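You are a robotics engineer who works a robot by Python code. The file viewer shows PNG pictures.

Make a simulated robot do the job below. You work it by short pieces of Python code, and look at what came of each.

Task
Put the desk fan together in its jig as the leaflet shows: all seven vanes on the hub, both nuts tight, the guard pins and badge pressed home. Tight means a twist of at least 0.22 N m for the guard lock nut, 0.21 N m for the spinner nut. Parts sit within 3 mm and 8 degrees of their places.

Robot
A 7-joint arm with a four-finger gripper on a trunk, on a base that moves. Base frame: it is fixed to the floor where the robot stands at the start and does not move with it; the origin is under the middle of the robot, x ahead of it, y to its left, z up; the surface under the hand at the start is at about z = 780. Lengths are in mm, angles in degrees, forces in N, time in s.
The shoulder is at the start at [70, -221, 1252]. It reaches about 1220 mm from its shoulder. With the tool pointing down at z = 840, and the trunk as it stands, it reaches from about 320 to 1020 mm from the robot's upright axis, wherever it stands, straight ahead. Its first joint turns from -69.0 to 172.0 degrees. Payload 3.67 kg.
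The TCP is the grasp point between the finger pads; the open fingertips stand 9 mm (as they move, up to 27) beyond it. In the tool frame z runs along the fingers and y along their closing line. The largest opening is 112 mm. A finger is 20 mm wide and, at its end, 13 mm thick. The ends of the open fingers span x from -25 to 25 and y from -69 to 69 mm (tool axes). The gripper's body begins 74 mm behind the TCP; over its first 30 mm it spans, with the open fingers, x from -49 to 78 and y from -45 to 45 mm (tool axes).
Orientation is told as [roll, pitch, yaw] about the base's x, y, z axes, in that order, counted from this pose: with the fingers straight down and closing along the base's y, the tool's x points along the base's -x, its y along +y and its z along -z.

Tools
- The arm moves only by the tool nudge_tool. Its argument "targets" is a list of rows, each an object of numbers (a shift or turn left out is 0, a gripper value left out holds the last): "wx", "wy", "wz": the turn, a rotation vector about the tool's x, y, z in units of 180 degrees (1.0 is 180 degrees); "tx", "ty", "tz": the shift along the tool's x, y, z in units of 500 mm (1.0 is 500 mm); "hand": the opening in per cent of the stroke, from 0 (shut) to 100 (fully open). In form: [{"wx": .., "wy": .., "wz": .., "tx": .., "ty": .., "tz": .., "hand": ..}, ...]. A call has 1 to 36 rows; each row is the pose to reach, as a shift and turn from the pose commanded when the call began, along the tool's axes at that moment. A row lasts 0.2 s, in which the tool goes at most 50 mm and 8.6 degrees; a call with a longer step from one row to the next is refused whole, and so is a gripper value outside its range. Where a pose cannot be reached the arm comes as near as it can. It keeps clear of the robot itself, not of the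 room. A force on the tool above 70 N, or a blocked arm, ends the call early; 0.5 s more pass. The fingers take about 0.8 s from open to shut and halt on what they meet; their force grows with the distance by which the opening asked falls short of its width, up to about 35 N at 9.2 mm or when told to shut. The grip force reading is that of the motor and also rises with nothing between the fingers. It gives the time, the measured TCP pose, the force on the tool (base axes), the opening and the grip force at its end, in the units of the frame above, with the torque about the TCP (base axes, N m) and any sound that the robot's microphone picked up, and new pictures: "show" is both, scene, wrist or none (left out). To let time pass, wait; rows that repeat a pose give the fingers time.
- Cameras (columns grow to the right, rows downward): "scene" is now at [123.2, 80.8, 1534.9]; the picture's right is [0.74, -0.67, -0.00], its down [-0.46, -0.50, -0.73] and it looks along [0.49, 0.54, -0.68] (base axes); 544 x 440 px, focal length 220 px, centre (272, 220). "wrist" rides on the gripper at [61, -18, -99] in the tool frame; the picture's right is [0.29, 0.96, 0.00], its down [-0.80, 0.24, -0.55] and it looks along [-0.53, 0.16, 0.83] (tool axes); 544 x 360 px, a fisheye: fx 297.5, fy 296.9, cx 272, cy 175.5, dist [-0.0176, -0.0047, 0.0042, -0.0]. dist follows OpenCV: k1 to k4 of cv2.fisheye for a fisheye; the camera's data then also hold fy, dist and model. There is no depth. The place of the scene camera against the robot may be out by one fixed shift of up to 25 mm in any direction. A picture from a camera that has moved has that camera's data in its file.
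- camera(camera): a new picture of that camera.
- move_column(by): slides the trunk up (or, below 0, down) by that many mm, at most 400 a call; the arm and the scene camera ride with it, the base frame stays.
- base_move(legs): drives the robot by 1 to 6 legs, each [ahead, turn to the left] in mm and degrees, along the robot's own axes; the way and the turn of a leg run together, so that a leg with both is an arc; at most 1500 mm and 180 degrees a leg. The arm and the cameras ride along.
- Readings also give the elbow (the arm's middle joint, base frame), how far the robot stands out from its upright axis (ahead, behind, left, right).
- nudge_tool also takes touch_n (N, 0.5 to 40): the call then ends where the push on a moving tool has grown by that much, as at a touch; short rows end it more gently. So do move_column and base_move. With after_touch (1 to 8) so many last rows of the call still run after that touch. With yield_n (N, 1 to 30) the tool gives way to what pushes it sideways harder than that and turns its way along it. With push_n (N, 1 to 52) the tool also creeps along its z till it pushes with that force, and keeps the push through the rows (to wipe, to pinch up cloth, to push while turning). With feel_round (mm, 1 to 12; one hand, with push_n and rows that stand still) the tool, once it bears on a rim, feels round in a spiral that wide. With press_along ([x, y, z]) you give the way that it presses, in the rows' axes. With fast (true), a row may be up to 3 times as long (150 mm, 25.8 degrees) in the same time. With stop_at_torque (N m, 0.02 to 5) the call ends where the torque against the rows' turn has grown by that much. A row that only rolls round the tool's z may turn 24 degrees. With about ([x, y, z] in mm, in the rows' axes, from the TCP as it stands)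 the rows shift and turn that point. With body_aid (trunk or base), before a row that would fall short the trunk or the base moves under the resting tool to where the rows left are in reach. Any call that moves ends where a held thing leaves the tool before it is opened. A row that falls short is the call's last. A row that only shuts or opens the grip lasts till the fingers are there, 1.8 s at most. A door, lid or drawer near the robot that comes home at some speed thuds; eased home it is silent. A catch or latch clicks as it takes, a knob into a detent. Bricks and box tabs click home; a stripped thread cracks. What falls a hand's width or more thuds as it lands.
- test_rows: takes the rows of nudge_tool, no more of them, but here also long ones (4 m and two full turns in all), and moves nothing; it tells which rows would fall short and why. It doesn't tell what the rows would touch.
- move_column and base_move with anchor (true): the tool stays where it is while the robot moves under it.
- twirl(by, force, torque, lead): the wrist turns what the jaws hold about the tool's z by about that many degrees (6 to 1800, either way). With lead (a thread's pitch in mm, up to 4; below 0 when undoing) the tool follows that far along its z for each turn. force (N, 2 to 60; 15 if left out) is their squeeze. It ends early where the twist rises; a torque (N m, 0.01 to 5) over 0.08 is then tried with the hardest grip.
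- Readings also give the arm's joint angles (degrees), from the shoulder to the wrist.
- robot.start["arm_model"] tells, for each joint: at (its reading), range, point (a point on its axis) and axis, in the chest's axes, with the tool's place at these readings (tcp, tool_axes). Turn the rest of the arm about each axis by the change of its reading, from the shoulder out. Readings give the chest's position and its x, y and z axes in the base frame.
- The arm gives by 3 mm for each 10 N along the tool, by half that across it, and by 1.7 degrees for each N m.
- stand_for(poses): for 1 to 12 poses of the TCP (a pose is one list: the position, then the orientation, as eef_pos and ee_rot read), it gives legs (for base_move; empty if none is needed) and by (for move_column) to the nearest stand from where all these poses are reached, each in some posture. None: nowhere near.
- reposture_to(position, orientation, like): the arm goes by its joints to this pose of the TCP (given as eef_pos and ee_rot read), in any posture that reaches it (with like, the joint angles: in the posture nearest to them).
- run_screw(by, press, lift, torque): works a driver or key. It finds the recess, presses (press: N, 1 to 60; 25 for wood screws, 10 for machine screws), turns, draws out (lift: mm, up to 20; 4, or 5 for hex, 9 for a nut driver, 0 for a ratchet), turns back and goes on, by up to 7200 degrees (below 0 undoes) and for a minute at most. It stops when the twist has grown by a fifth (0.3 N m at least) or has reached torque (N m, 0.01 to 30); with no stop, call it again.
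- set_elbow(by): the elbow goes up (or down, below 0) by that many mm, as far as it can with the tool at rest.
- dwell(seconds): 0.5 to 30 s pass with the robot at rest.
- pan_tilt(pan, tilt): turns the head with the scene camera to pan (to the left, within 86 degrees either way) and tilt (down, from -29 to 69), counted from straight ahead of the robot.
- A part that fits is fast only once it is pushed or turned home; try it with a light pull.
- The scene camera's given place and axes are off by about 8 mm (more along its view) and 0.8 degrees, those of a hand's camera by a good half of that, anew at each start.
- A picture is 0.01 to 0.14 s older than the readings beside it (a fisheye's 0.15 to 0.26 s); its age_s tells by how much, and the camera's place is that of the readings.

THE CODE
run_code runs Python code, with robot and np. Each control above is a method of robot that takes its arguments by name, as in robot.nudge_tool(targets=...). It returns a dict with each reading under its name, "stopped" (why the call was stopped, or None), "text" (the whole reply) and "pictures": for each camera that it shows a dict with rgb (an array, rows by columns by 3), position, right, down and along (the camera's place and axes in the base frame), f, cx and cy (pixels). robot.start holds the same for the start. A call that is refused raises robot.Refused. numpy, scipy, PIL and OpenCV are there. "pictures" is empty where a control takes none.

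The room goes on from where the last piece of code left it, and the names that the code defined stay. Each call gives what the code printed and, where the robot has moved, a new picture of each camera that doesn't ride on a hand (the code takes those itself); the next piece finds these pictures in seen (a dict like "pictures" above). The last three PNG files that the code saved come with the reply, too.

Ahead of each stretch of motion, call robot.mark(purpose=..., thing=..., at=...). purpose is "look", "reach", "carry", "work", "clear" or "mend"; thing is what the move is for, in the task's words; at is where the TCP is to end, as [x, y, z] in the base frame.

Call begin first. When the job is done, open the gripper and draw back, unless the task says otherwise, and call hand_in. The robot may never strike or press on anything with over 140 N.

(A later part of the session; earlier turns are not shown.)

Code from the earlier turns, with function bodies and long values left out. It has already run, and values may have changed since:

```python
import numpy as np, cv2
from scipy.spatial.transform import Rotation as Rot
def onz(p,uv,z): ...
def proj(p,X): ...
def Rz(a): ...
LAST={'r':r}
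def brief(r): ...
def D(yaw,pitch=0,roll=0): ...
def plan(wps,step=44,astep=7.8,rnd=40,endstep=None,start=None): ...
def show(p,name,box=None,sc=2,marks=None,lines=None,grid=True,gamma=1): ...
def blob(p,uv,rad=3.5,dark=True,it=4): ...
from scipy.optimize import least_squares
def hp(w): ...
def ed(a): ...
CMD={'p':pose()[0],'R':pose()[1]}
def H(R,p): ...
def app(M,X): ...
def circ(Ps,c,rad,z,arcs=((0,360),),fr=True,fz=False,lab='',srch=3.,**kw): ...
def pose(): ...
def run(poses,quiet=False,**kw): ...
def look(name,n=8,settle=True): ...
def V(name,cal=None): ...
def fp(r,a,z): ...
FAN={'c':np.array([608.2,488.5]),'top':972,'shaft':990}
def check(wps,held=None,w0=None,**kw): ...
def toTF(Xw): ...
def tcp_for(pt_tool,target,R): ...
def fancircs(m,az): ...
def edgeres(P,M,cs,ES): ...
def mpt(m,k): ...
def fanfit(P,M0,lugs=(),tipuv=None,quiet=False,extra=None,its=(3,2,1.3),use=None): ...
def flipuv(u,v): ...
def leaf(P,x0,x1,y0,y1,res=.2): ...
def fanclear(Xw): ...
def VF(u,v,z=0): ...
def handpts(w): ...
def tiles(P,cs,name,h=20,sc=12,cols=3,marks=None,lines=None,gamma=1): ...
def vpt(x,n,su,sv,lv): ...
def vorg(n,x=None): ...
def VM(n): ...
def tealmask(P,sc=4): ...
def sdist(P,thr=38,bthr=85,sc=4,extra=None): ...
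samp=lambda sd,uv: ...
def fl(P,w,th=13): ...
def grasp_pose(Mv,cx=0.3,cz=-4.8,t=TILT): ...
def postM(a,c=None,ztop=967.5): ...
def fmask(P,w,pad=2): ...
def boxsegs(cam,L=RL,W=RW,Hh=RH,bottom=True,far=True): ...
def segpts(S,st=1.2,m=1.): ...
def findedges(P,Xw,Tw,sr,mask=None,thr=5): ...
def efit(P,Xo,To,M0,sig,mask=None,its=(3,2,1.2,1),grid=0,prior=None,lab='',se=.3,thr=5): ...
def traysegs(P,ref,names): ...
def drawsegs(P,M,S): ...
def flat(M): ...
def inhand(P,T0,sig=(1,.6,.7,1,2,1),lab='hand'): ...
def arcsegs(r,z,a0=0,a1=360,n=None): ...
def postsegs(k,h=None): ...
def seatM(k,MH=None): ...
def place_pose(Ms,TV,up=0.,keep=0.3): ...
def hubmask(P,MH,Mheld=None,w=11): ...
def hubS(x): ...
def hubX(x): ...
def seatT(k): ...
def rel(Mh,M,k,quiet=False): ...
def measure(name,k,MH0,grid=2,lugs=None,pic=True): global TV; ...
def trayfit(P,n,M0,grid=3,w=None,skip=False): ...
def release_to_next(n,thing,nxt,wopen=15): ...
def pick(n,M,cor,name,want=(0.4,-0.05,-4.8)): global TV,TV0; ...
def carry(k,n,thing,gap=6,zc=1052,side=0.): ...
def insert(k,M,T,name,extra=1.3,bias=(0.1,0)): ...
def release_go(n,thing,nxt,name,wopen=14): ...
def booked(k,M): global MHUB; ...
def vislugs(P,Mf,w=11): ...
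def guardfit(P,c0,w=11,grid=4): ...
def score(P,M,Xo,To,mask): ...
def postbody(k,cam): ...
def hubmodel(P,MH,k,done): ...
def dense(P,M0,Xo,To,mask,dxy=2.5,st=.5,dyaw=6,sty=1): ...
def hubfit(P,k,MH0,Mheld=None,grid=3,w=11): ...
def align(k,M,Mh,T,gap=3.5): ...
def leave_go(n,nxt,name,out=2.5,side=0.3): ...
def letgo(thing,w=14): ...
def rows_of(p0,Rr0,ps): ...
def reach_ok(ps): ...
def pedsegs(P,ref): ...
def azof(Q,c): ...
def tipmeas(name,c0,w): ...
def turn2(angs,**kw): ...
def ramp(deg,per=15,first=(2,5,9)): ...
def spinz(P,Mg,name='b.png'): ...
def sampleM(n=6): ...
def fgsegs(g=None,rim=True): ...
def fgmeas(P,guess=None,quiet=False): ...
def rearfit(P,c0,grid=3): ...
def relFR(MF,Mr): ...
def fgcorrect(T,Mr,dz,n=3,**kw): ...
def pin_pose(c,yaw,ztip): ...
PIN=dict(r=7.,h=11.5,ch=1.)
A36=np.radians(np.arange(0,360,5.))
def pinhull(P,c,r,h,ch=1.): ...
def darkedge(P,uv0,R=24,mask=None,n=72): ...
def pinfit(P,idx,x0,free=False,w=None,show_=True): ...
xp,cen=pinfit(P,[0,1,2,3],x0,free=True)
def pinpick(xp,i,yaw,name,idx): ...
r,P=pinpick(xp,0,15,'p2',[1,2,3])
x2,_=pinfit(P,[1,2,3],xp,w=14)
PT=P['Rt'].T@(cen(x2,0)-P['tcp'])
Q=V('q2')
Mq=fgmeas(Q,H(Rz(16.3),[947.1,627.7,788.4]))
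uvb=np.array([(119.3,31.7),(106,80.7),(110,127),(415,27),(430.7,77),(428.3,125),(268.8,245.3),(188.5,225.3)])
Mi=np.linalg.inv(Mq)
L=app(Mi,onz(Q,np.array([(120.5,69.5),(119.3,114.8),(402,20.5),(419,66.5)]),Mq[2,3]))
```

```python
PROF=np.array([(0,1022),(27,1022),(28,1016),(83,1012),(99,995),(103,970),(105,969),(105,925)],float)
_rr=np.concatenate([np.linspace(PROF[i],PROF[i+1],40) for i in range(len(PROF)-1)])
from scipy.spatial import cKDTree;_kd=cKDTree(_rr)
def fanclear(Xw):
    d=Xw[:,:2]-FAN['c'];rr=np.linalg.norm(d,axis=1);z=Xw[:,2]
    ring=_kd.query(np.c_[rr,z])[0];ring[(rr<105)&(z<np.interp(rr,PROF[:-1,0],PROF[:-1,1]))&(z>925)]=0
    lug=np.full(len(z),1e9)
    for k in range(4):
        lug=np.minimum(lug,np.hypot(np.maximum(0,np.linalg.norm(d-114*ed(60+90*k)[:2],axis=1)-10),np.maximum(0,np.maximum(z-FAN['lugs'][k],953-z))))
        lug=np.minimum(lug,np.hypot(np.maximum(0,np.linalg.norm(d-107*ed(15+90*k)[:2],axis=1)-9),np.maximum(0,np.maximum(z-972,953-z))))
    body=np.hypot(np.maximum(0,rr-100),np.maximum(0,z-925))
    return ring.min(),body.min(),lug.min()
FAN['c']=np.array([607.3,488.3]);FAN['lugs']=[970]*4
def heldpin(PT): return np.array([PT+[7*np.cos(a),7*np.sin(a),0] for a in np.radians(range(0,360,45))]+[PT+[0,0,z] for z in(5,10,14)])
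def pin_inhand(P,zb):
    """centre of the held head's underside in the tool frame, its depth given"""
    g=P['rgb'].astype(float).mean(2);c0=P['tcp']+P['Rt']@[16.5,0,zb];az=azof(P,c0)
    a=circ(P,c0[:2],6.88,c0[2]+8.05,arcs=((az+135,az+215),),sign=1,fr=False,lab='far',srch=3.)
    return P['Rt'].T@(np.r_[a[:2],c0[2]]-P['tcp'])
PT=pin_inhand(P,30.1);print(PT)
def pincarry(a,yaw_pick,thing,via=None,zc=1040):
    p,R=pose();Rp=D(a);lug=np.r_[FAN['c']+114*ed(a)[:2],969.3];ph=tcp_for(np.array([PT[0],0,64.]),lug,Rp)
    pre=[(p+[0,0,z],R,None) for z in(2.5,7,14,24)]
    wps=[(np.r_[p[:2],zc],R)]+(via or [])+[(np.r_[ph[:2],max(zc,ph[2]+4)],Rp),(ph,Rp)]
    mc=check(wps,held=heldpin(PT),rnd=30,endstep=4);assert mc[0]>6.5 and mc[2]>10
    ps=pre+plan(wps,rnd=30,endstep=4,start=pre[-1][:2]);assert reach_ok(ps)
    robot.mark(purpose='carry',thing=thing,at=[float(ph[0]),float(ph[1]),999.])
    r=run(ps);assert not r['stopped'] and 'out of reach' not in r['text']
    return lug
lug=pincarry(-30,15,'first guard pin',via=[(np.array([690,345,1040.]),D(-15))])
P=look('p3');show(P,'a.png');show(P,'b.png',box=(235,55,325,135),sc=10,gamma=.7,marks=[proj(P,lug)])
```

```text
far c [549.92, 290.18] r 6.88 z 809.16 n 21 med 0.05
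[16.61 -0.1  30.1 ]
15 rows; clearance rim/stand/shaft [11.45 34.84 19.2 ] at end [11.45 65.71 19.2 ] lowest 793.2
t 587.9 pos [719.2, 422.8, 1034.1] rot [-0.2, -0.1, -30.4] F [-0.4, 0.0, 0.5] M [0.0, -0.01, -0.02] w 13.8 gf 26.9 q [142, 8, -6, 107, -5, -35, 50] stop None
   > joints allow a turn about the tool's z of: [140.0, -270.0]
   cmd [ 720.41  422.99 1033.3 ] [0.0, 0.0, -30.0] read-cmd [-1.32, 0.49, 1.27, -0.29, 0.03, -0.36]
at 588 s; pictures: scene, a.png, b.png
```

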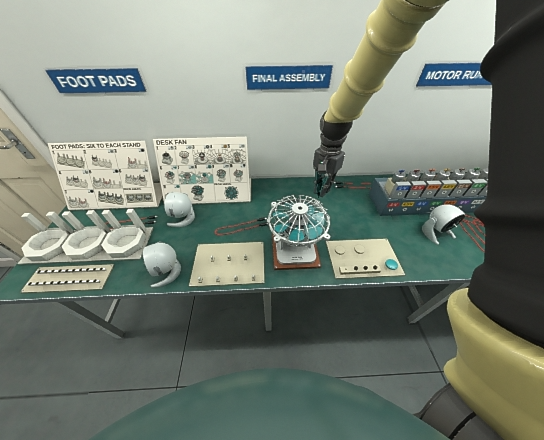

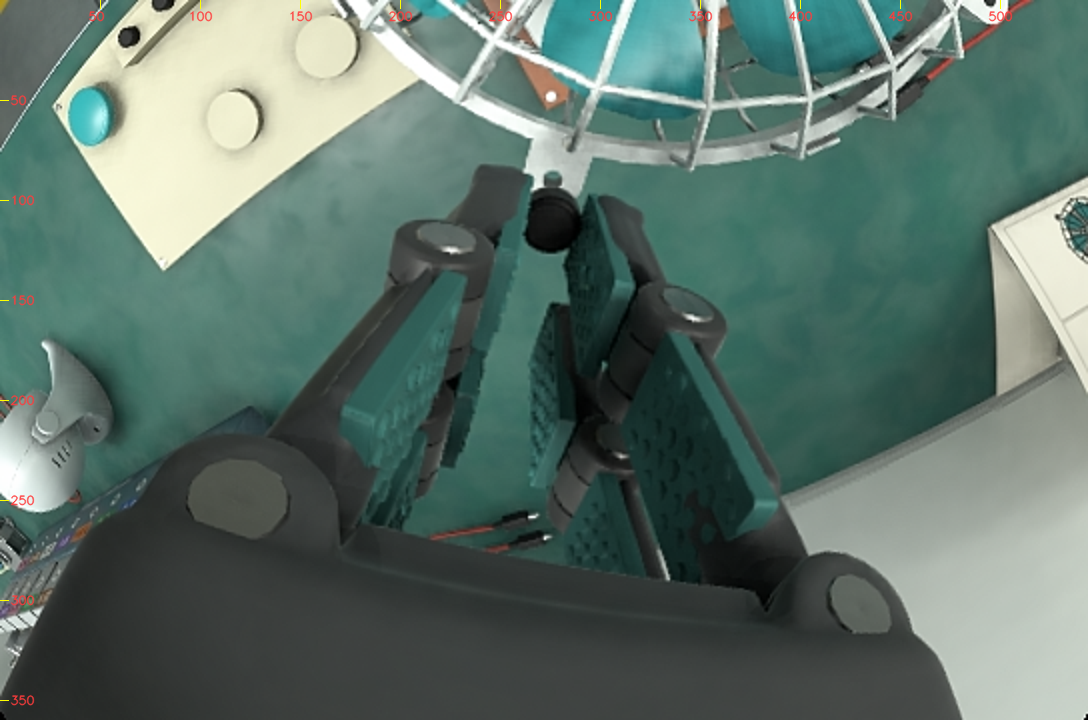

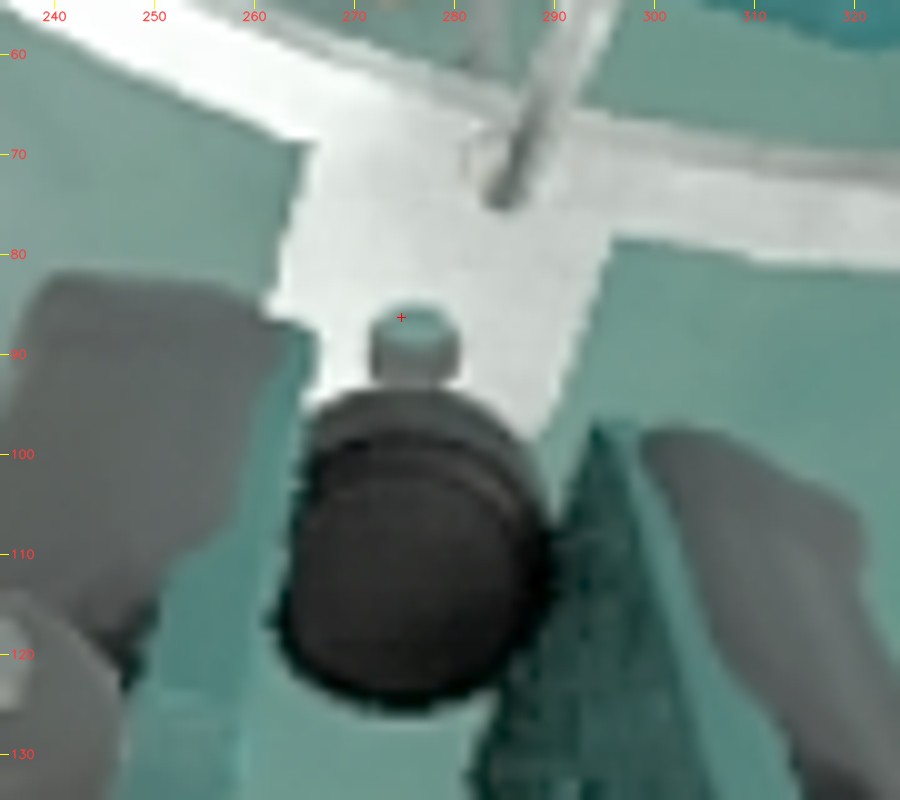

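```python
GW=np.array([101.,97.6,24.,83.,38.,43.,1.3,1.1,83.,39.5])  # foot r, bend r,z, knee r,z, z at boss, spoke radius, ring radius, ring r,z
def fgmodel(cam,g=None,boss=True):
    g=GW if g is None else g;X_=[];T_=[]
    def wire(a,b,rad,n):
        t=(b-a)/np.linalg.norm(b-a)
        for s in np.linspace(.2,.8,n):
            x=a+s*(b-a);o=np.cross(t,x-cam);o*=rad/np.linalg.norm(o);X_.extend([x+o,x-o]);T_.extend([t,t])
    for k in range(20):
        a=9+18*k;wire(fp(g[0],a,0),fp(g[1],a,g[2]),g[6],3);wire(fp(g[1],a,g[2]),fp(g[3],a,g[4]),g[6],3);wire(fp(g[3],a,g[4]),fp(26,a,g[5]),g[6],6)
        wire(fp(g[8],a,g[9]),fp(g[8],a+18,g[9]),g[7],5)
    S=[s for s in arcsegs(103.8,0,0,360,72) if abs((np.degrees(np.arctan2(*(s[0]+s[1])[1::-1]))+22.5)%45-22.5)>6]
    for a in(45,135,225,315):
        c=fp(114,a,0);S+=[(s+c,e+c) for s,e in arcsegs(2.65,0,0,360,12)]*2+[(s+c,e+c) for s,e in arcsegs(9,0,a-90,a+90,10)]
        S+=[(c+9*sg*ed(a+90)-9*ed(a),c+9*sg*ed(a+90)) for sg in(-1,1)]*2
    if boss:S+=arcsegs(26,50.5,0,360,48)+arcsegs(8,50.5,0,360,24)
    Xo,To=segpts(np.array(S),3,.5)
    return np.vstack([X_,Xo]),np.vstack([T_,To])
Q=V('q2');Mi=np.linalg.inv(Mq);cam=app(Mi,Q['position']);mk=fmask(Q,58);g=GW.copy();y=np.zeros(6)
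mkM=lambda y:Mq@H(Rot.from_rotvec(y[3:],degrees=True).as_matrix(),y[:3])
# first guesses of the ring from its crossings
uvx=np.array([(133.5,50),(398.3,46),(413.5,93),(412,134),(268.5,240.7),(196,224.5),(162,12),(368,9)])
for hz in(34,38,42):
    L=app(Mi,onz(Q,uvx,Mq[2,3]+hz));print(hz,np.hypot(L[:,0],L[:,1]).round(1))
```

```text
34 [82.  80.4 80.9 81.6 82.2 83.5 81.2 80. ]
38 [80.6 79.3 79.2 79.3 78.1 79.7 80.3 79.3]
42 [79.3 78.2 77.6 77.2 74.  75.8 79.4 78.5]
at 588 s; pictures: none, as the robot has not moved
```

```python
g=np.array([101.,97.6,24.,80.3,37.,43.,1.3,1.1,80.3,36.5])
for sr in(3,2,1.5,1.2,1):
    Xo,To=fgmodel(cam,g);M=mkM(y);e,n,ok=findedges(Q,app(M,Xo),To@M[:3,:3].T,sr,mk,8)
    def f(z):
        Xo,_=fgmodel(cam,z[:10]);return np.r_[((proj(Q,app(mkM(z[10:]),Xo[ok]))-e[ok])*n[ok]).sum(1)/.3,z[13:15]/.5]
    s=least_squares(f,np.r_[g,y],loss='cauchy');g,y=s.x[:10],s.x[10:]
print(g,y,np.median(np.abs(s.fun))*.3,ok.sum());GW=g
def fgfit(P,M0,w,grid=3,boss=True,extra=None,sig=(3,3,2,.35,.35,.5)):
    Xo,To=fgmodel(app(np.linalg.inv(M0),P['position']),boss=boss);mk=fmask(P,w)
    if extra is not None:mk=mk|extra
    uv=proj(P,app(M0,Xo));k=(uv[:,0]>-5)&(uv[:,0]<549)&(uv[:,1]>-5)&(uv[:,1]<365)&(((app(M0,Xo)-P['position'])@P['along'])>0)
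    return efit(P,Xo[k],To[k],M0,sig,mk,grid=grid,its=(2,1.3,1,1),lab='front guard',thr=8)
def headmask(P,PT):
    m=np.zeros((360,544),np.uint8);L=np.array([PT+[7.6*np.cos(a),7.6*np.sin(a),z] for a in A36 for z in(0,-9)])@P['Rt'].T+P['tcp']
    cv2.fillConvexPoly(m,cv2.convexHull(np.round(proj(P,L)).astype(np.int32)),1);return m>0
def lugmeas(P,a,M0,grid=3,pic=True):
    M=fgfit(P,M0,14,grid=grid,extra=headmask(P,PT));h=app(M,fp(114,a-15,0));ht=P['Rt'].T@(h-P['tcp'])
    print('guard',M[:3,3],'hole in tool',ht,'offset from pin',ht-PT)
    if pic:
        show(P,'a.png',box=(160,0,510,130),sc=4,marks=efit.e,grid=False)
        show(P,'b.png',box=(235,55,325,135),sc=8,gamma=.7,lines=[proj(P,h+np.c_[2.65*np.cos(A36),2.65*np.sin(A36),0*A36])])
    return M,ht
MFG=H(Rz(15.3),[607.3,488.3,969.])
M,ht=lugmeas(P,-30,MFG);print(pin_inhand(P,30.1))
```

```text
[101.79  98.51  21.89  79.83  36.73  42.54   1.23   0.62  79.64  38.24] [-0.36 -0.57  0.01  0.65 -0.13  0.16] 0.23393451960423745 618
front guard dx [ 1.32 -1.26  0.27  0.16 -0.25  0.32] sd [0.05 0.05 0.17 0.07 0.09 0.03] n 253 / 358 med 0.23
guard [608.9  487.44 969.27] hole in tool [14.8   1.28 63.91] offset from pin [-1.81  1.38 33.81]
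far c [706.37, 431.04] r 6.88 z 1011.25 n 21 med 0.11
[16.18 -0.05 30.1 ]
at 588 s; pictures: a.png, b.png
```

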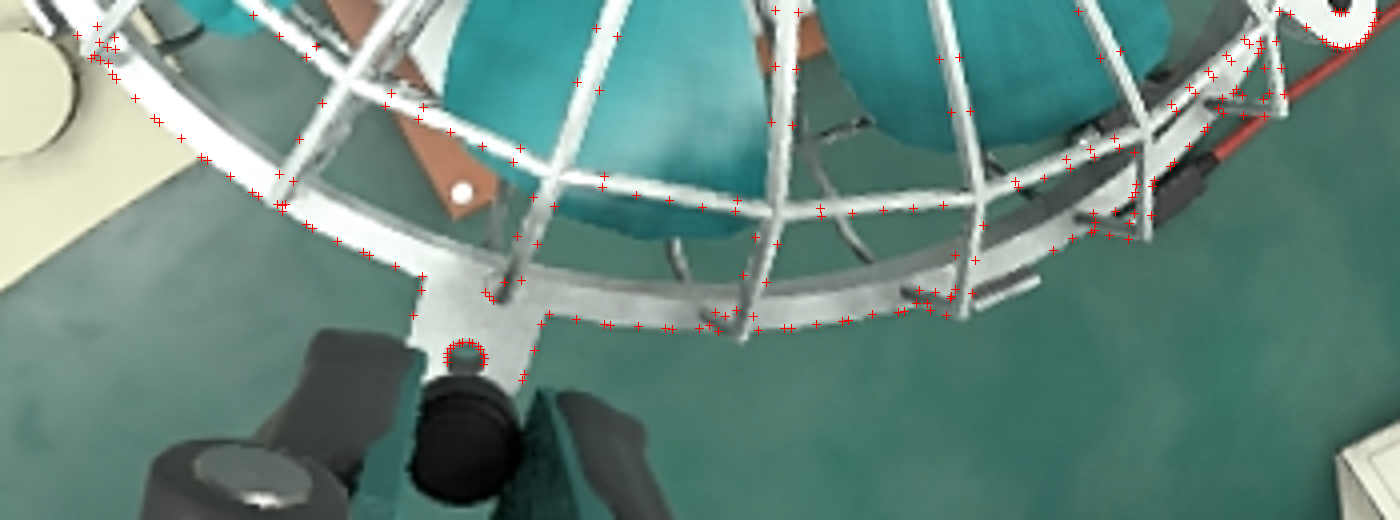

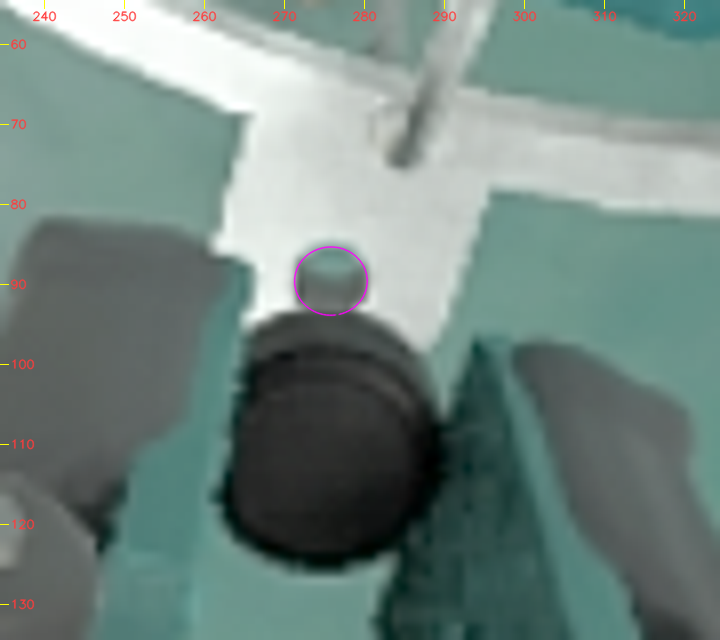

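```python
PT=np.array([16.4,-.08,30.1])
def pinlower(ht,gap=17.5):
    p,R=pose();o=ht-PT;d=R@np.array([o[0],o[1],0]);dz=o[2]-gap
    return run([(p+d*f+[0,0,-dz*g_],R) for f,g_ in((.7,.25),(1,.6),(1,.88),(1,1))])
r=pinlower(ht)
P=look('p4');M,ht=lugmeas(P,-30,flat(M),grid=2)
```

```text
t 589.6 pos [721.1, 422.9, 1015.6] rot [-0.2, -0.1, -30.4] F [-0.5, -0.1, 0.2] M [0.02, 0.04, 0.02] w 13.8 gf 27.0 q [140, 8, -6, 106, -5, -33, 49] stop None
   > joints allow a turn about the tool's z of: [150.0, -270.0]
   cmd [ 722.48  423.37 1016.99] [0.0, 0.0, -30.0] read-cmd [-1.58, -0.8, -0.92, -0.27, 0.03, -0.36]
front guard dx [-0.21  0.44  0.88  0.13 -0.33  0.04] sd [0.06 0.05 0.16 0.07 0.08 0.04] n 208 / 360 med 0.14
guard [608.58 487.8  970.14] hole in tool [16.86  0.14 46.57] offset from pin [ 0.46  0.22 16.47]
at 590 s; pictures: scene, a.png, b.png
```

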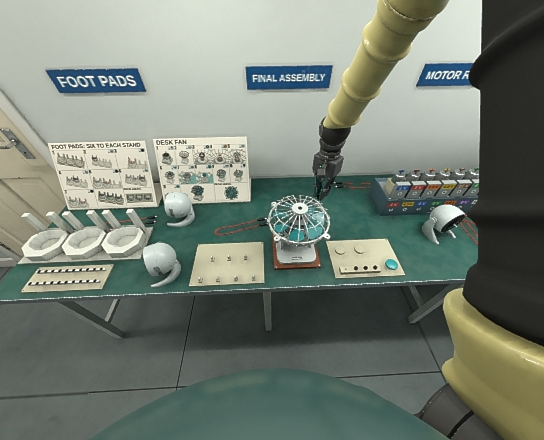

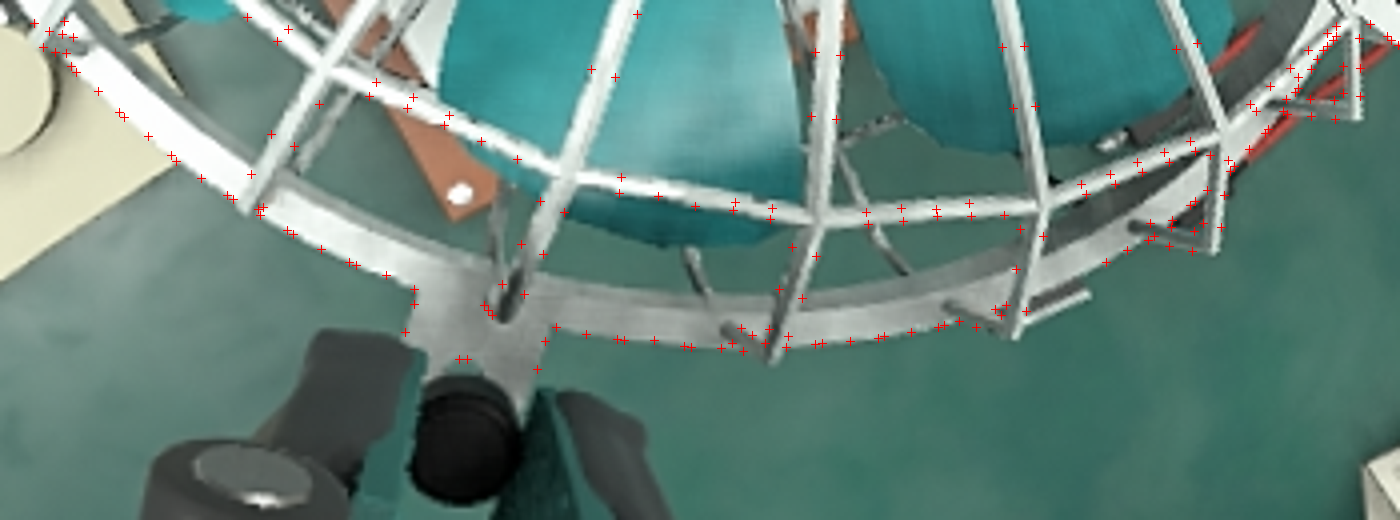

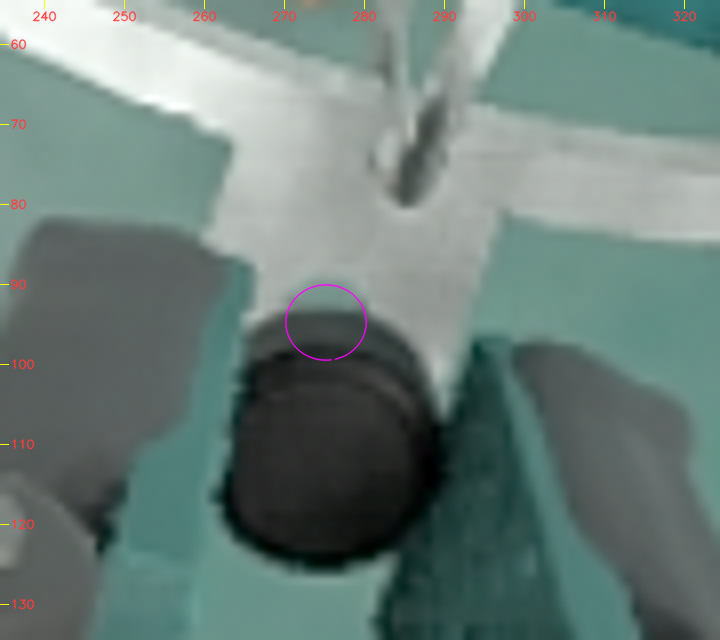

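```python
def pininsert(ht,touch=6):
    p,R=pose();o=ht-PT;d=R@np.array([o[0],o[1],0])*.9;g=o[2]
    return run([(p+d+[0,0,-z],R) for z in np.r_[1,np.arange(3,g,2.),g+.8]],touch_n=touch)
r=pininsert(ht)
P=look('p5');M,ht=lugmeas(P,-30,flat(M),grid=2);brief(LAST['r'])
```

```text
t 592.2 pos [721.8, 423.0, 1001.9] rot [-0.2, 0.0, -30.3] F [-1.2, -0.9, 5.9] M [0.06, 0.12, 0.02] w 13.8 gf 27.3 q [139, 8, -6, 106, -5, -32, 49] stop None
   > joints allow a turn about the tool's z of: [160.0, -270.0]
   cmd [722.22 423.76 999.72] [0.0, 0.0, -30.0] read-cmd [0.12, -0.39, 2.38, -0.26, 0.13, -0.29]
front guard dx [-1.94 -1.56 -1.04 -0.01 -0.18  0.03] sd [0.07 0.08 0.17 0.08 0.1  0.05] n 150 / 371 med 0.26
guard [607.13 485.77 969.1 ] hole in tool [16.69 -2.47 30.37] offset from pin [ 0.29 -2.39  0.27]
t 592.7 pos [721.8, 423.1, 1001.9] rot [-0.2, 0.0, -30.3] F [-0.7, -0.8, 5.9] M [0.06, 0.13, 0.0] w 13.8 gf 27.0 q [139, 8, -6, 106, -5, -32, 49] stop None
   > mean force: [-0.75, -0.64, 5.75]
at 593 s; pictures: scene, a.png, b.png
```

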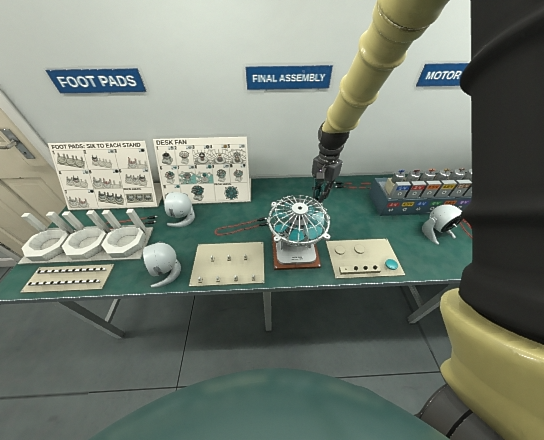

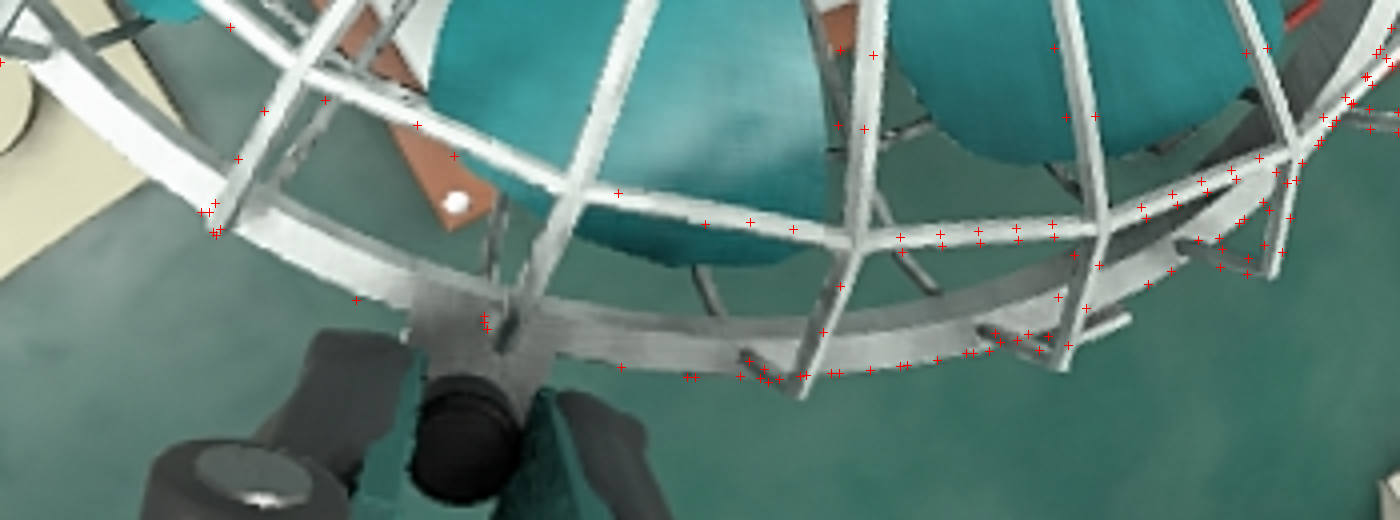

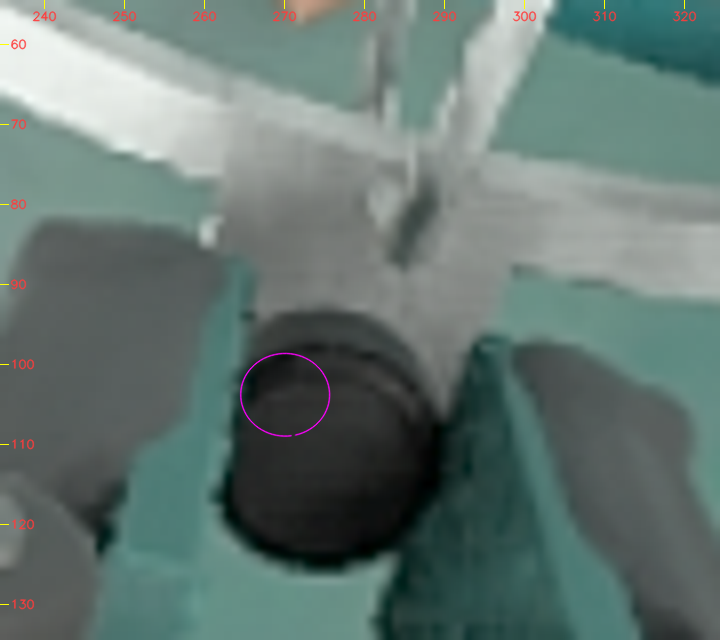

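```python
def zinit(M,zref):  # move the guess by the change of the reading's offset from the command
    dz=(LAST['r']['eef_pos'][2]-pose()[0][2]);return H(flat(M)[:3,:3],np.r_[M[:2,3],zref-dz])
Mg1=H(Rz(15.6),[608.6,487.8,970.1])
M,ht=lugmeas(P,-30,zinit(Mg1,968.9),grid=1.5)
p,R=pose();robot.mark(purpose='work',thing='first guard pin',at=[float(p[0]),float(p[1]),999.])
for i in range(4):
    p,R=pose();r=run([(p+[0,0,-1],R),(p+[0,0,-2],R)]);
    if r['ft_force'][2]>20 or 'click' in r['text']:break
P=look('p6');M,ht=lugmeas(P,-30,zinit(Mg1,968.9),grid=1.5);brief(LAST['r'])
```

```text
front guard dx [-0.82 -0.   -0.25  0.12 -0.33  0.19] sd [0.05 0.04 0.14 0.06 0.08 0.04] n 215 / 373 med 0.16
guard [607.81 487.58 966.48] hole in tool [17.   -0.37 32.94] offset from pin [ 0.6  -0.29  2.84]
t 593.1 pos [721.9, 422.5, 1000.9] rot [-0.2, -0.2, -30.3] F [1.5, -2.0, 7.6] M [0.0, 0.07, 0.02] w 13.8 gf 27.0 q [139, 8, -6, 106, -5, -32, 49] stop None
   > joints allow a turn about the tool's z of: [160.0, -270.0]
   cmd [722.22 423.76 997.72] [0.0, 0.0, -30.0] read-cmd [0.19, -0.56, 3.64, -0.32, -0.05, -0.29]
t 593.8 pos [722.3, 423.8, 997.4] rot [-0.1, -0.1, -30.4] F [1.3, -0.1, 7.2] M [0.06, 0.05, -0.03] w 13.8 gf 27.7 q [138, 8, -6, 106, -5, -32, 49] stop None
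   > joints allow a turn about the tool's z of: [160.0, -270.0]
   > heard: snap
   cmd [722.22 423.76 995.72] [0.0, 0.0, -30.0] read-cmd [0.22, -0.68, 2.36, -0.22, -0.06, -0.4]
t 594.4 pos [722.1, 423.2, 996.9] rot [-0.1, -0.2, -30.3] F [1.4, -1.6, 9.1] M [0.04, 0.05, 0.03] w 13.8 gf 27.2 q [138, 8, -6, 106, -5, -32, 49] stop None
   > joints allow a turn about the tool's z of: [160.0, -270.0]
   cmd [722.22 423.76 993.72] [0.0, 0.0, -30.0] read-cmd [-0.56, -0.95, 3.2, -0.27, -0.13, -0.28]
t 594.9 pos [722.2, 423.1, 996.8] rot [-0.2, 0.1, -30.3] F [1.5, -1.3, 13.4] M [0.11, 0.22, 0.03] w 13.8 gf 27.0 q [138, 9, -6, 106, -5, -32, 49] stop None
   > joints allow a turn about the tool's z of: [160.0, -270.0]
   cmd [722.22 423.76 991.72] [0.0, 0.0, -30.0] read-cmd [0.08, -0.47, 5.7, -0.16, 0.14, -0.29]
front guard dx [-0.92 -0.01 -0.27 -0.09 -0.2   0.26] sd [0.05 0.04 0.14 0.06 0.08 0.03] n 225 / 373 med 0.24
guard [607.71 487.54 963.55] hole in tool [17.07 -0.31 27.76] offset from pin [ 0.67 -0.23 -2.34]
t 595.4 pos [722.2, 423.0, 996.8] rot [-0.1, 0.1, -30.4] F [1.5, 0.1, 13.1] M [0.12, 0.14, -0.02] w 13.8 gf 27.0 q [138, 9, -6, 106, -5, -32, 49] stop None
   > mean force: [1.5, -0.49, 12.68]
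at 595 s; pictures: scene, a.png, b.png
```

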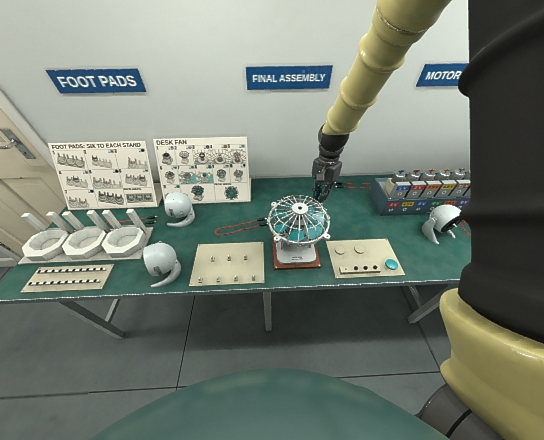

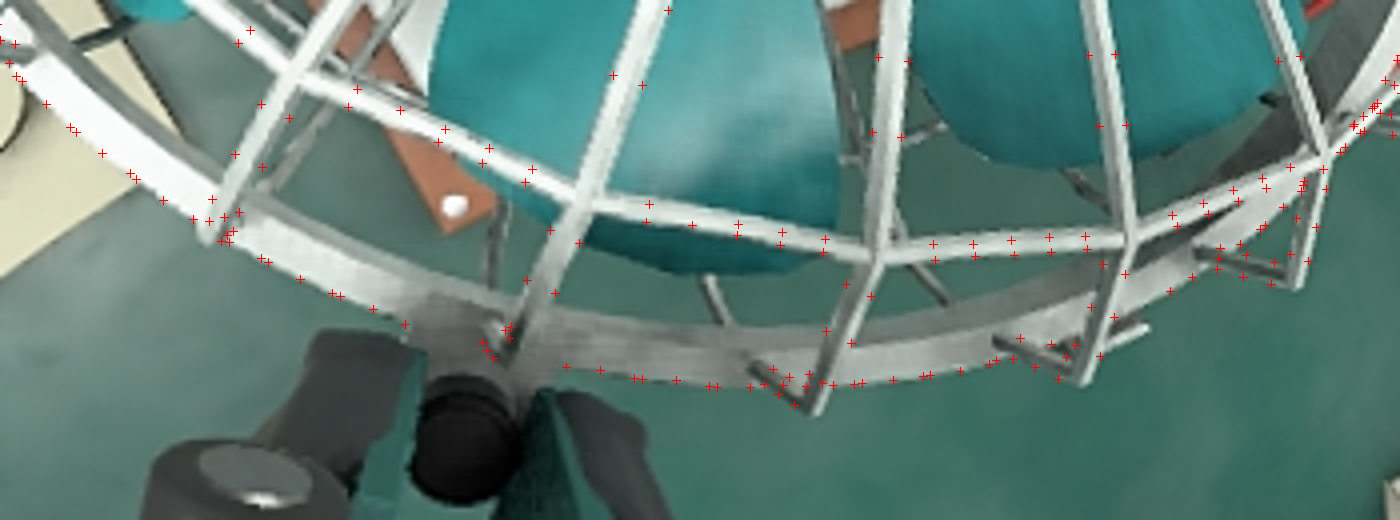

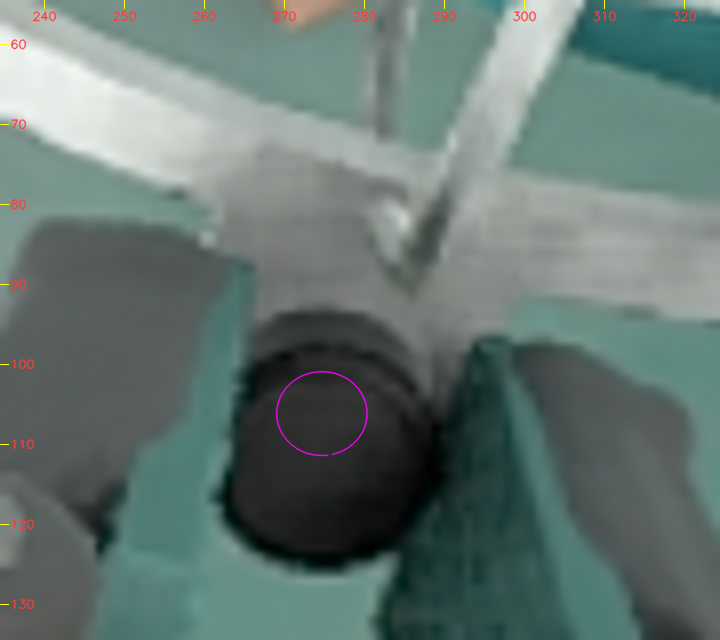

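```python
def pull(up0,fmin=-3.2,n=5):
    p,R=pose();r=run([(p+[0,0,up0*.6],R),(p+[0,0,up0],R),(p+[0,0,up0],R),(p+[0,0,up0],R)],quiet=True)
    for i in range(n):
        mf=eval(r['text'].split('mean force:')[1].split('\n')[0]);print('z',r['eef_pos'][2],'cmd',CMD['p'][2].round(1),'F',r['ft_force'],'mean',mf,[l for l in r['text'].split('\n') if 'heard' in l])
        if min(mf[2],r['ft_force'][2]+.7)<fmin or i==n-1:break
        p,R=pose();r=run([(p+[0,0,1.],R)]*3,quiet=True)
    return r
r=pull(6.)
P=look('p7',settle=False);M,ht=lugmeas(P,-30,zinit(Mg1,968.9),grid=1.5)
```

```text
z 996.9 cmd 997.7 F [2.4, -1.0, -1.6] mean [2.17, -1.18, -1.1] []
z 997.0 cmd 998.7 F [1.6, 0.6, -4.9] mean [1.66, 0.21, -4.02] []
front guard dx [-0.77  0.1   0.36  0.24 -0.16  0.19] sd [0.05 0.04 0.14 0.05 0.08 0.03] n 225 / 373 med 0.24
guard [607.83 487.69 970.98] hole in tool [17.04 -0.25 27.86] offset from pin [ 0.64 -0.17 -2.24]
at 597 s; pictures: scene, a.png, b.png
```

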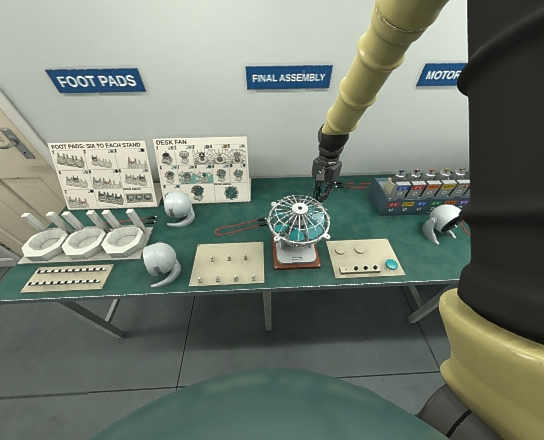

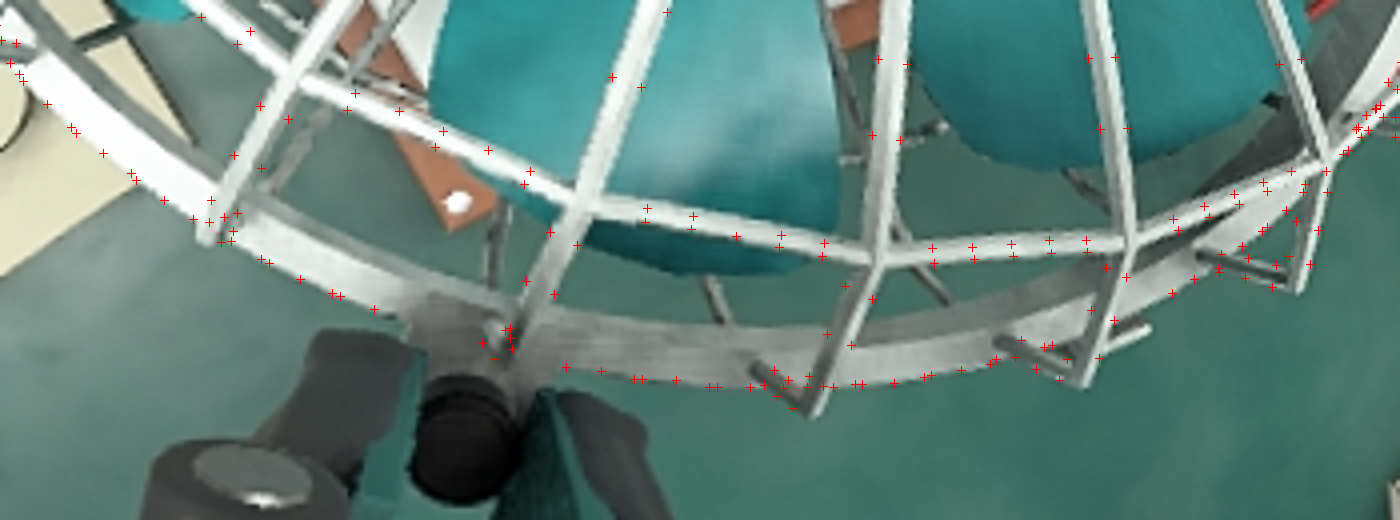

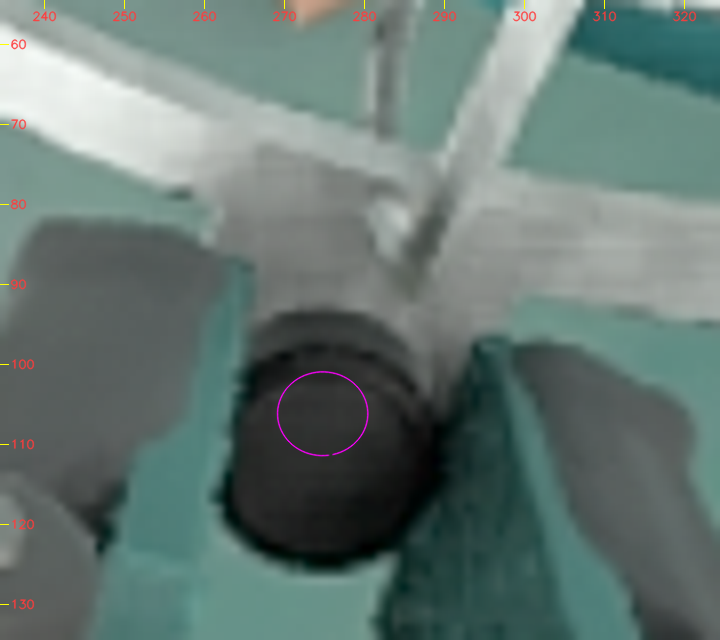

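```python
XP=np.array([548.3,290.0,802.,15.25])
def pinleave(k,thing,i,yaw,nxt,name,via,idx):
    p,R=pose();robot.mark(purpose='clear',thing=thing,at=[float(p[0]),float(p[1]),1015.])
    r=run([(p+[0,0,-1],R),(p+[0,0,-1],R,hp(21))]);assert r['gripper_width']>17
    Q=look(name+'r',settle=False);show(Q,'c.png',box=(235,55,325,135),sc=8,gamma=.6)
    p,R=pose();pg,Rg=pin_pose(cen(XP,i),yaw,816.)
    wps=[(np.r_[p[:2],1040],R)]+via+[(np.r_[pg[:2],1030],Rg,hp(22)),(pg,Rg,hp(22))]
    ps=plan(wps,rnd=25,endstep=4);FAN['lugs'][k]=979
    cl=np.min([fanclear(handpts(22)@R_.T+p_) for p_,R_,_ in ps[2:]],0);print('clearance',cl);assert cl[0]>7 and cl[2]>12 and reach_ok(ps)
    robot.mark(purpose='reach',thing=nxt,at=[float(pg[0]),float(pg[1]),832.])
    r=run(ps);assert not r['stopped'] and 'out of reach' not in r['text']
    P=look(name);xp,_=pinfit(P,idx,XP)
    show(P,'a.png',gamma=.8,marks=np.vstack([e for e in pinfit.E.values() if len(e)])[::6]);return P,xp
P,xp=pinleave(3,'first guard pin',1,15,'second guard pin','p8',[(np.array([690,340,1040.]),D(-12),hp(22))],[1,2,3])
```

```text
t 597.7 pos [721.1, 424.2, 997.8] rot [-0.3, -0.2, -30.3] F [-0.6, -0.1, -0.1] M [0.03, 0.0, -0.01] w 21.1 gf 0.1 q [138, 8, -6, 106, -5, -32, 49] stop None
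   > joints allow a turn about the tool's z of: [160.0, -270.0]
   cmd [722.22 423.76 997.72] [0.0, 0.0, -30.0] read-cmd [-0.76, 0.32, 0.78, -0.4, -0.05, -0.3]
clearance [25.56 69.47 43.44]
t 601.2 pos [572.5, 259.3, 844.0] rot [-0.2, 0.1, 14.5] F [-0.4, 0.9, 0.6] M [0.01, 0.04, -0.02] w 21.6 gf 0.1 q [131, 20, -15, 126, -34, -3, 19] stop None
   > joints allow a turn about the tool's z of: [260.0, -230.0]
   cmd [574.67 259.8  843.  ] [0.0, 0.0, 15.0] read-cmd [-1.14, -0.4, 1.08, -0.18, -0.0, -0.56]
pins [549.41 290.47 801.34  15.58] med 0.1 [69, 43, 72]
at 602 s; pictures: scene, c.png, a.png
```

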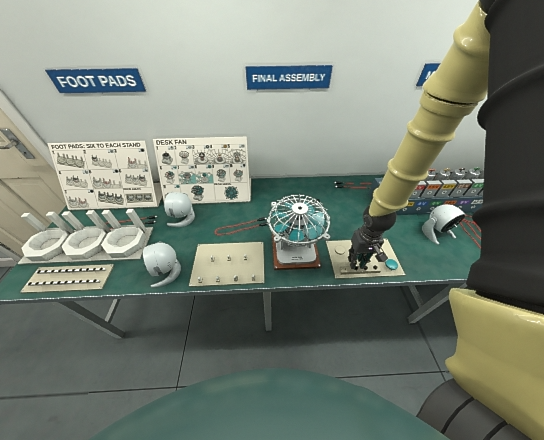

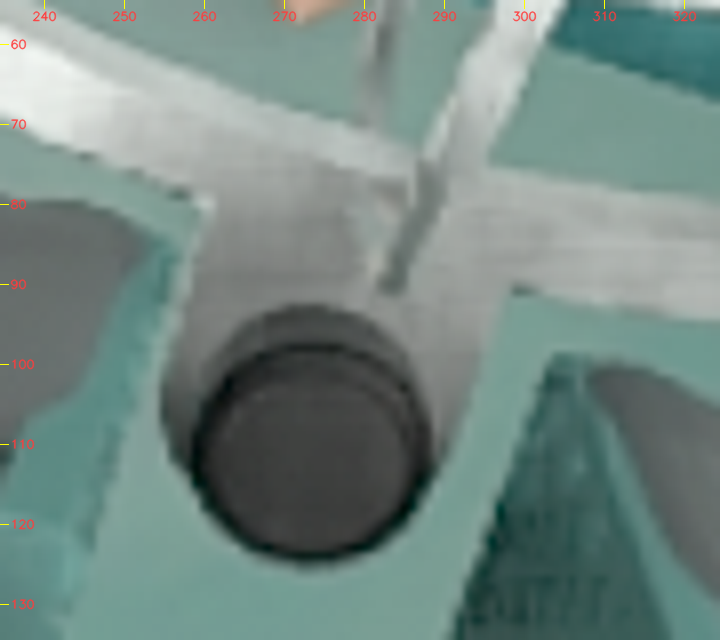

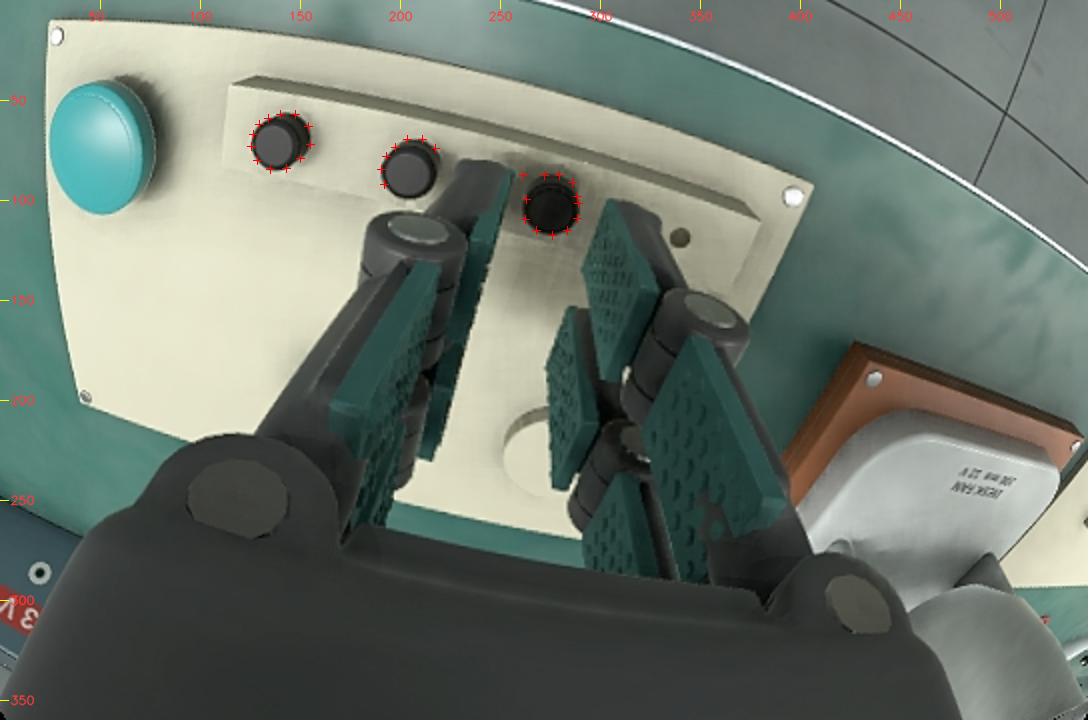

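```python
def headcheck(Q,a,M0):
    M=fgfit(Q,M0,21,grid=1.5);h=app(M,fp(114,a-15,0));E=darkedge(Q,proj(Q,h+[0,0,6]),mask=fmask(Q,21,0))
    f=lambda x:np.r_[(np.c_[E,np.ones(len(E))]@pinhull(Q,h+x,PIN['r'],PIN['h']).T).max(1)/.3,x[:2]/.25]
    s=least_squares(f,np.zeros(3),loss='cauchy');print('head underside vs hole',s.x,len(E),np.median(np.abs(s.fun))*.3)
headcheck(V('p8r'),-30,H(Rz(15.7),[608,487.7,969.5]))
uvh=blob(P,(340,118.5),6)
for z in(799,801,803):print(z,np.linalg.norm(onz(P,uvh,z)[:2]-cen(xp,1)[:2]),toTF(onz(P,uvh,z))[0]-toTF(cen(xp,1))[0])
def pinpick(xp,i,yaw,name,ztip):
    c=cen(xp,i);pg,Rg=pin_pose(c,yaw,ztip);p,R=pose();d=pg-p
    r=run([(p+d*[1,1,.4],Rg),(p+d*[1,1,.8],Rg),(pg,Rg,hp(19)),(pg,Rg,hp(15)),(pg,Rg,hp(10)),(pg,Rg,hp(5.5))])
    P=look(name,settle=False);assert 12.5<r['gripper_width']<15
    show(P,'b.png',box=(235,55,325,135),sc=8,gamma=.6);return r,P
r,P=pinpick(xp,1,15,'p9',805.0)
for zb in(28,29,30):print(pin_inhand(P,zb))
```

```text
front guard dx [-0.37 -0.43 -0.34  0.26 -0.2   0.02] sd [0.05 0.04 0.13 0.05 0.07 0.03] n 239 / 371 med 0.24
head underside vs hole [ 0.97 -0.25 -2.37] 63 0.15502248692416745
799 37.152177273310876 [ 0.62 37.15 -2.34]
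801 36.44086489506875 [-0.02 36.44 -0.34]
803 35.74068126915506 [-0.65 35.73  1.66]
t 603.4 pos [573.6, 260.0, 831.8] rot [-0.2, 0.2, 14.5] F [1.0, 1.1, 0.4] M [0.0, 0.04, 0.0] w 14.1 gf 23.0 q [130, 20, -14, 125, -34, -2, 19] stop None
   > mean force: [0.44, -0.44, 0.31]
   > joints allow a turn about the tool's z of: [260.0, -240.0]
   cmd [575.98 260.33 832.  ] [0.0, 0.0, 15.0] read-cmd [-1.54, 0.5, 0.86, -0.23, 0.1, -0.47]
far c [558.75, 258.45] r 6.88 z 812.05 n 19 med 0.12
[17.13  2.65 28.  ]
far c [559.5, 257.24] r 6.88 z 811.05 n 18 med 0.16
[16.72  1.29 29.  ]
far c [559.85, 257.5] r 6.88 z 810.05 n 18 med 0.16
[16.32  1.44 30.  ]
at 603 s; pictures: scene, b.png
```

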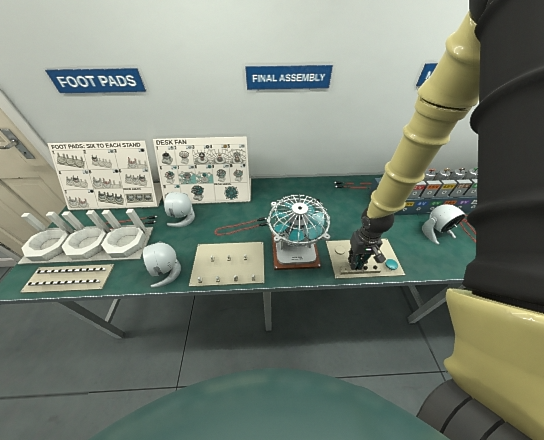

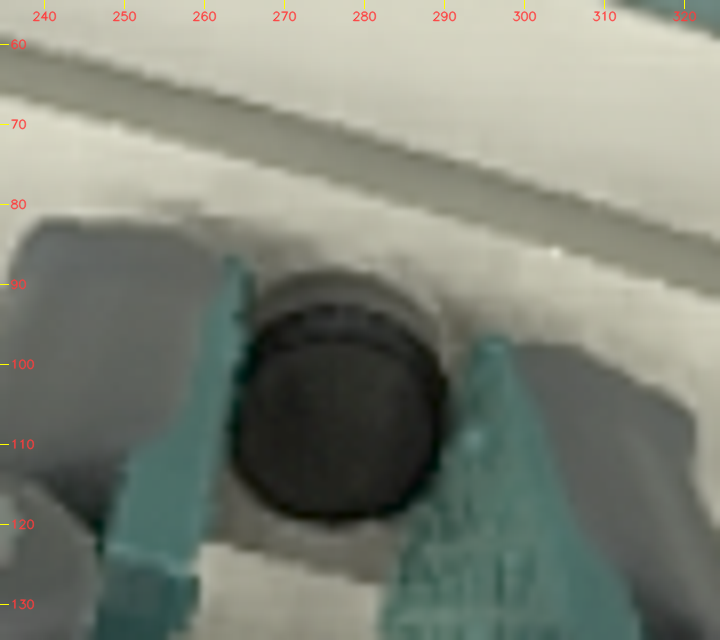

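```python
def pin_inhand(P,zb):
    uv0=None;g=P['rgb'].astype(float).mean(2);col=g[80:135,272:279].mean(1);dark=np.where(col<col[15:40].min()+22)[0]
    yb=80+dark[dark<50].max()+.5;far=onz(P,np.array([275.,yb]),P['tcp'][2]-zb+8.05);x0=(P['Rt'].T@(far-P['tcp']))[0]+6.6
    c0=P['tcp']+P['Rt']@[x0,0,zb];az=azof(P,c0)
    a=circ(P,c0[:2],6.8,c0[2]+8.05,arcs=((az+135,az+215),),sign=1,fr=False,lab='far',srch=2.)
    return P['Rt'].T@(np.r_[a[:2],c0[2]]-P['tcp'])
print('ref',pin_inhand(V('p2'),27.8),'seat',17.05,-.25)
PT=pin_inhand(P,28.8);print(PT);PT=np.array([PT[0]+17.05-pin_inhand(V('p2'),27.8)[0],-.2,28.8]);print(PT)
lug=pincarry(60,15,'second guard pin',via=[(np.array([640,440,1076.]),D(35))],zc=1076)
P=look('p10');M,ht=lugmeas(P,60,zinit(H(Rz(15.5),[607.5,488.3,969]),969))
```

```text
far c [549.14, 289.69] r 6.80 z 811.46 n 21 med 0.05
ref [17.49 -0.37 27.8 ] seat 17.05 -0.25
far c [557.21, 255.06] r 6.80 z 811.25 n 21 med 0.09
[19.5  -0.23 28.8 ]
far c [549.14, 289.69] r 6.80 z 811.46 n 21 med 0.05
[19.05 -0.2  28.8 ]
19 rows; clearance rim/stand/shaft [12.34 66.98 20.5 ] at end [12.34 66.98 20.5 ] lowest 795.3
t 608.2 pos [674.4, 604.7, 1031.3] rot [-0.2, 0.3, 59.5] F [0.5, 0.8, 0.0] M [-0.03, 0.01, -0.02] w 14.1 gf 23.1 q [136, 12, 19, 102, -34, -42, -2] stop None
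   > joints allow a turn about the tool's z of: [150.0, -190.0]
   cmd [ 673.83  603.53 1033.3 ] [0.0, 0.0, 60.0] read-cmd [1.34, 1.47, -1.54, -0.35, -0.02, -0.51]
front guard dx [ 0.57 -1.31 -0.52  0.43 -0.18  0.44] sd [0.06 0.08 0.22 0.1  0.09 0.05] n 241 / 331 med 0.25
guard [608.4  487.19 970.28] hole in tool [19.49  0.36 62.16] offset from pin [ 0.44  0.56 33.36]
at 609 s; pictures: scene, a.png, b.png
```

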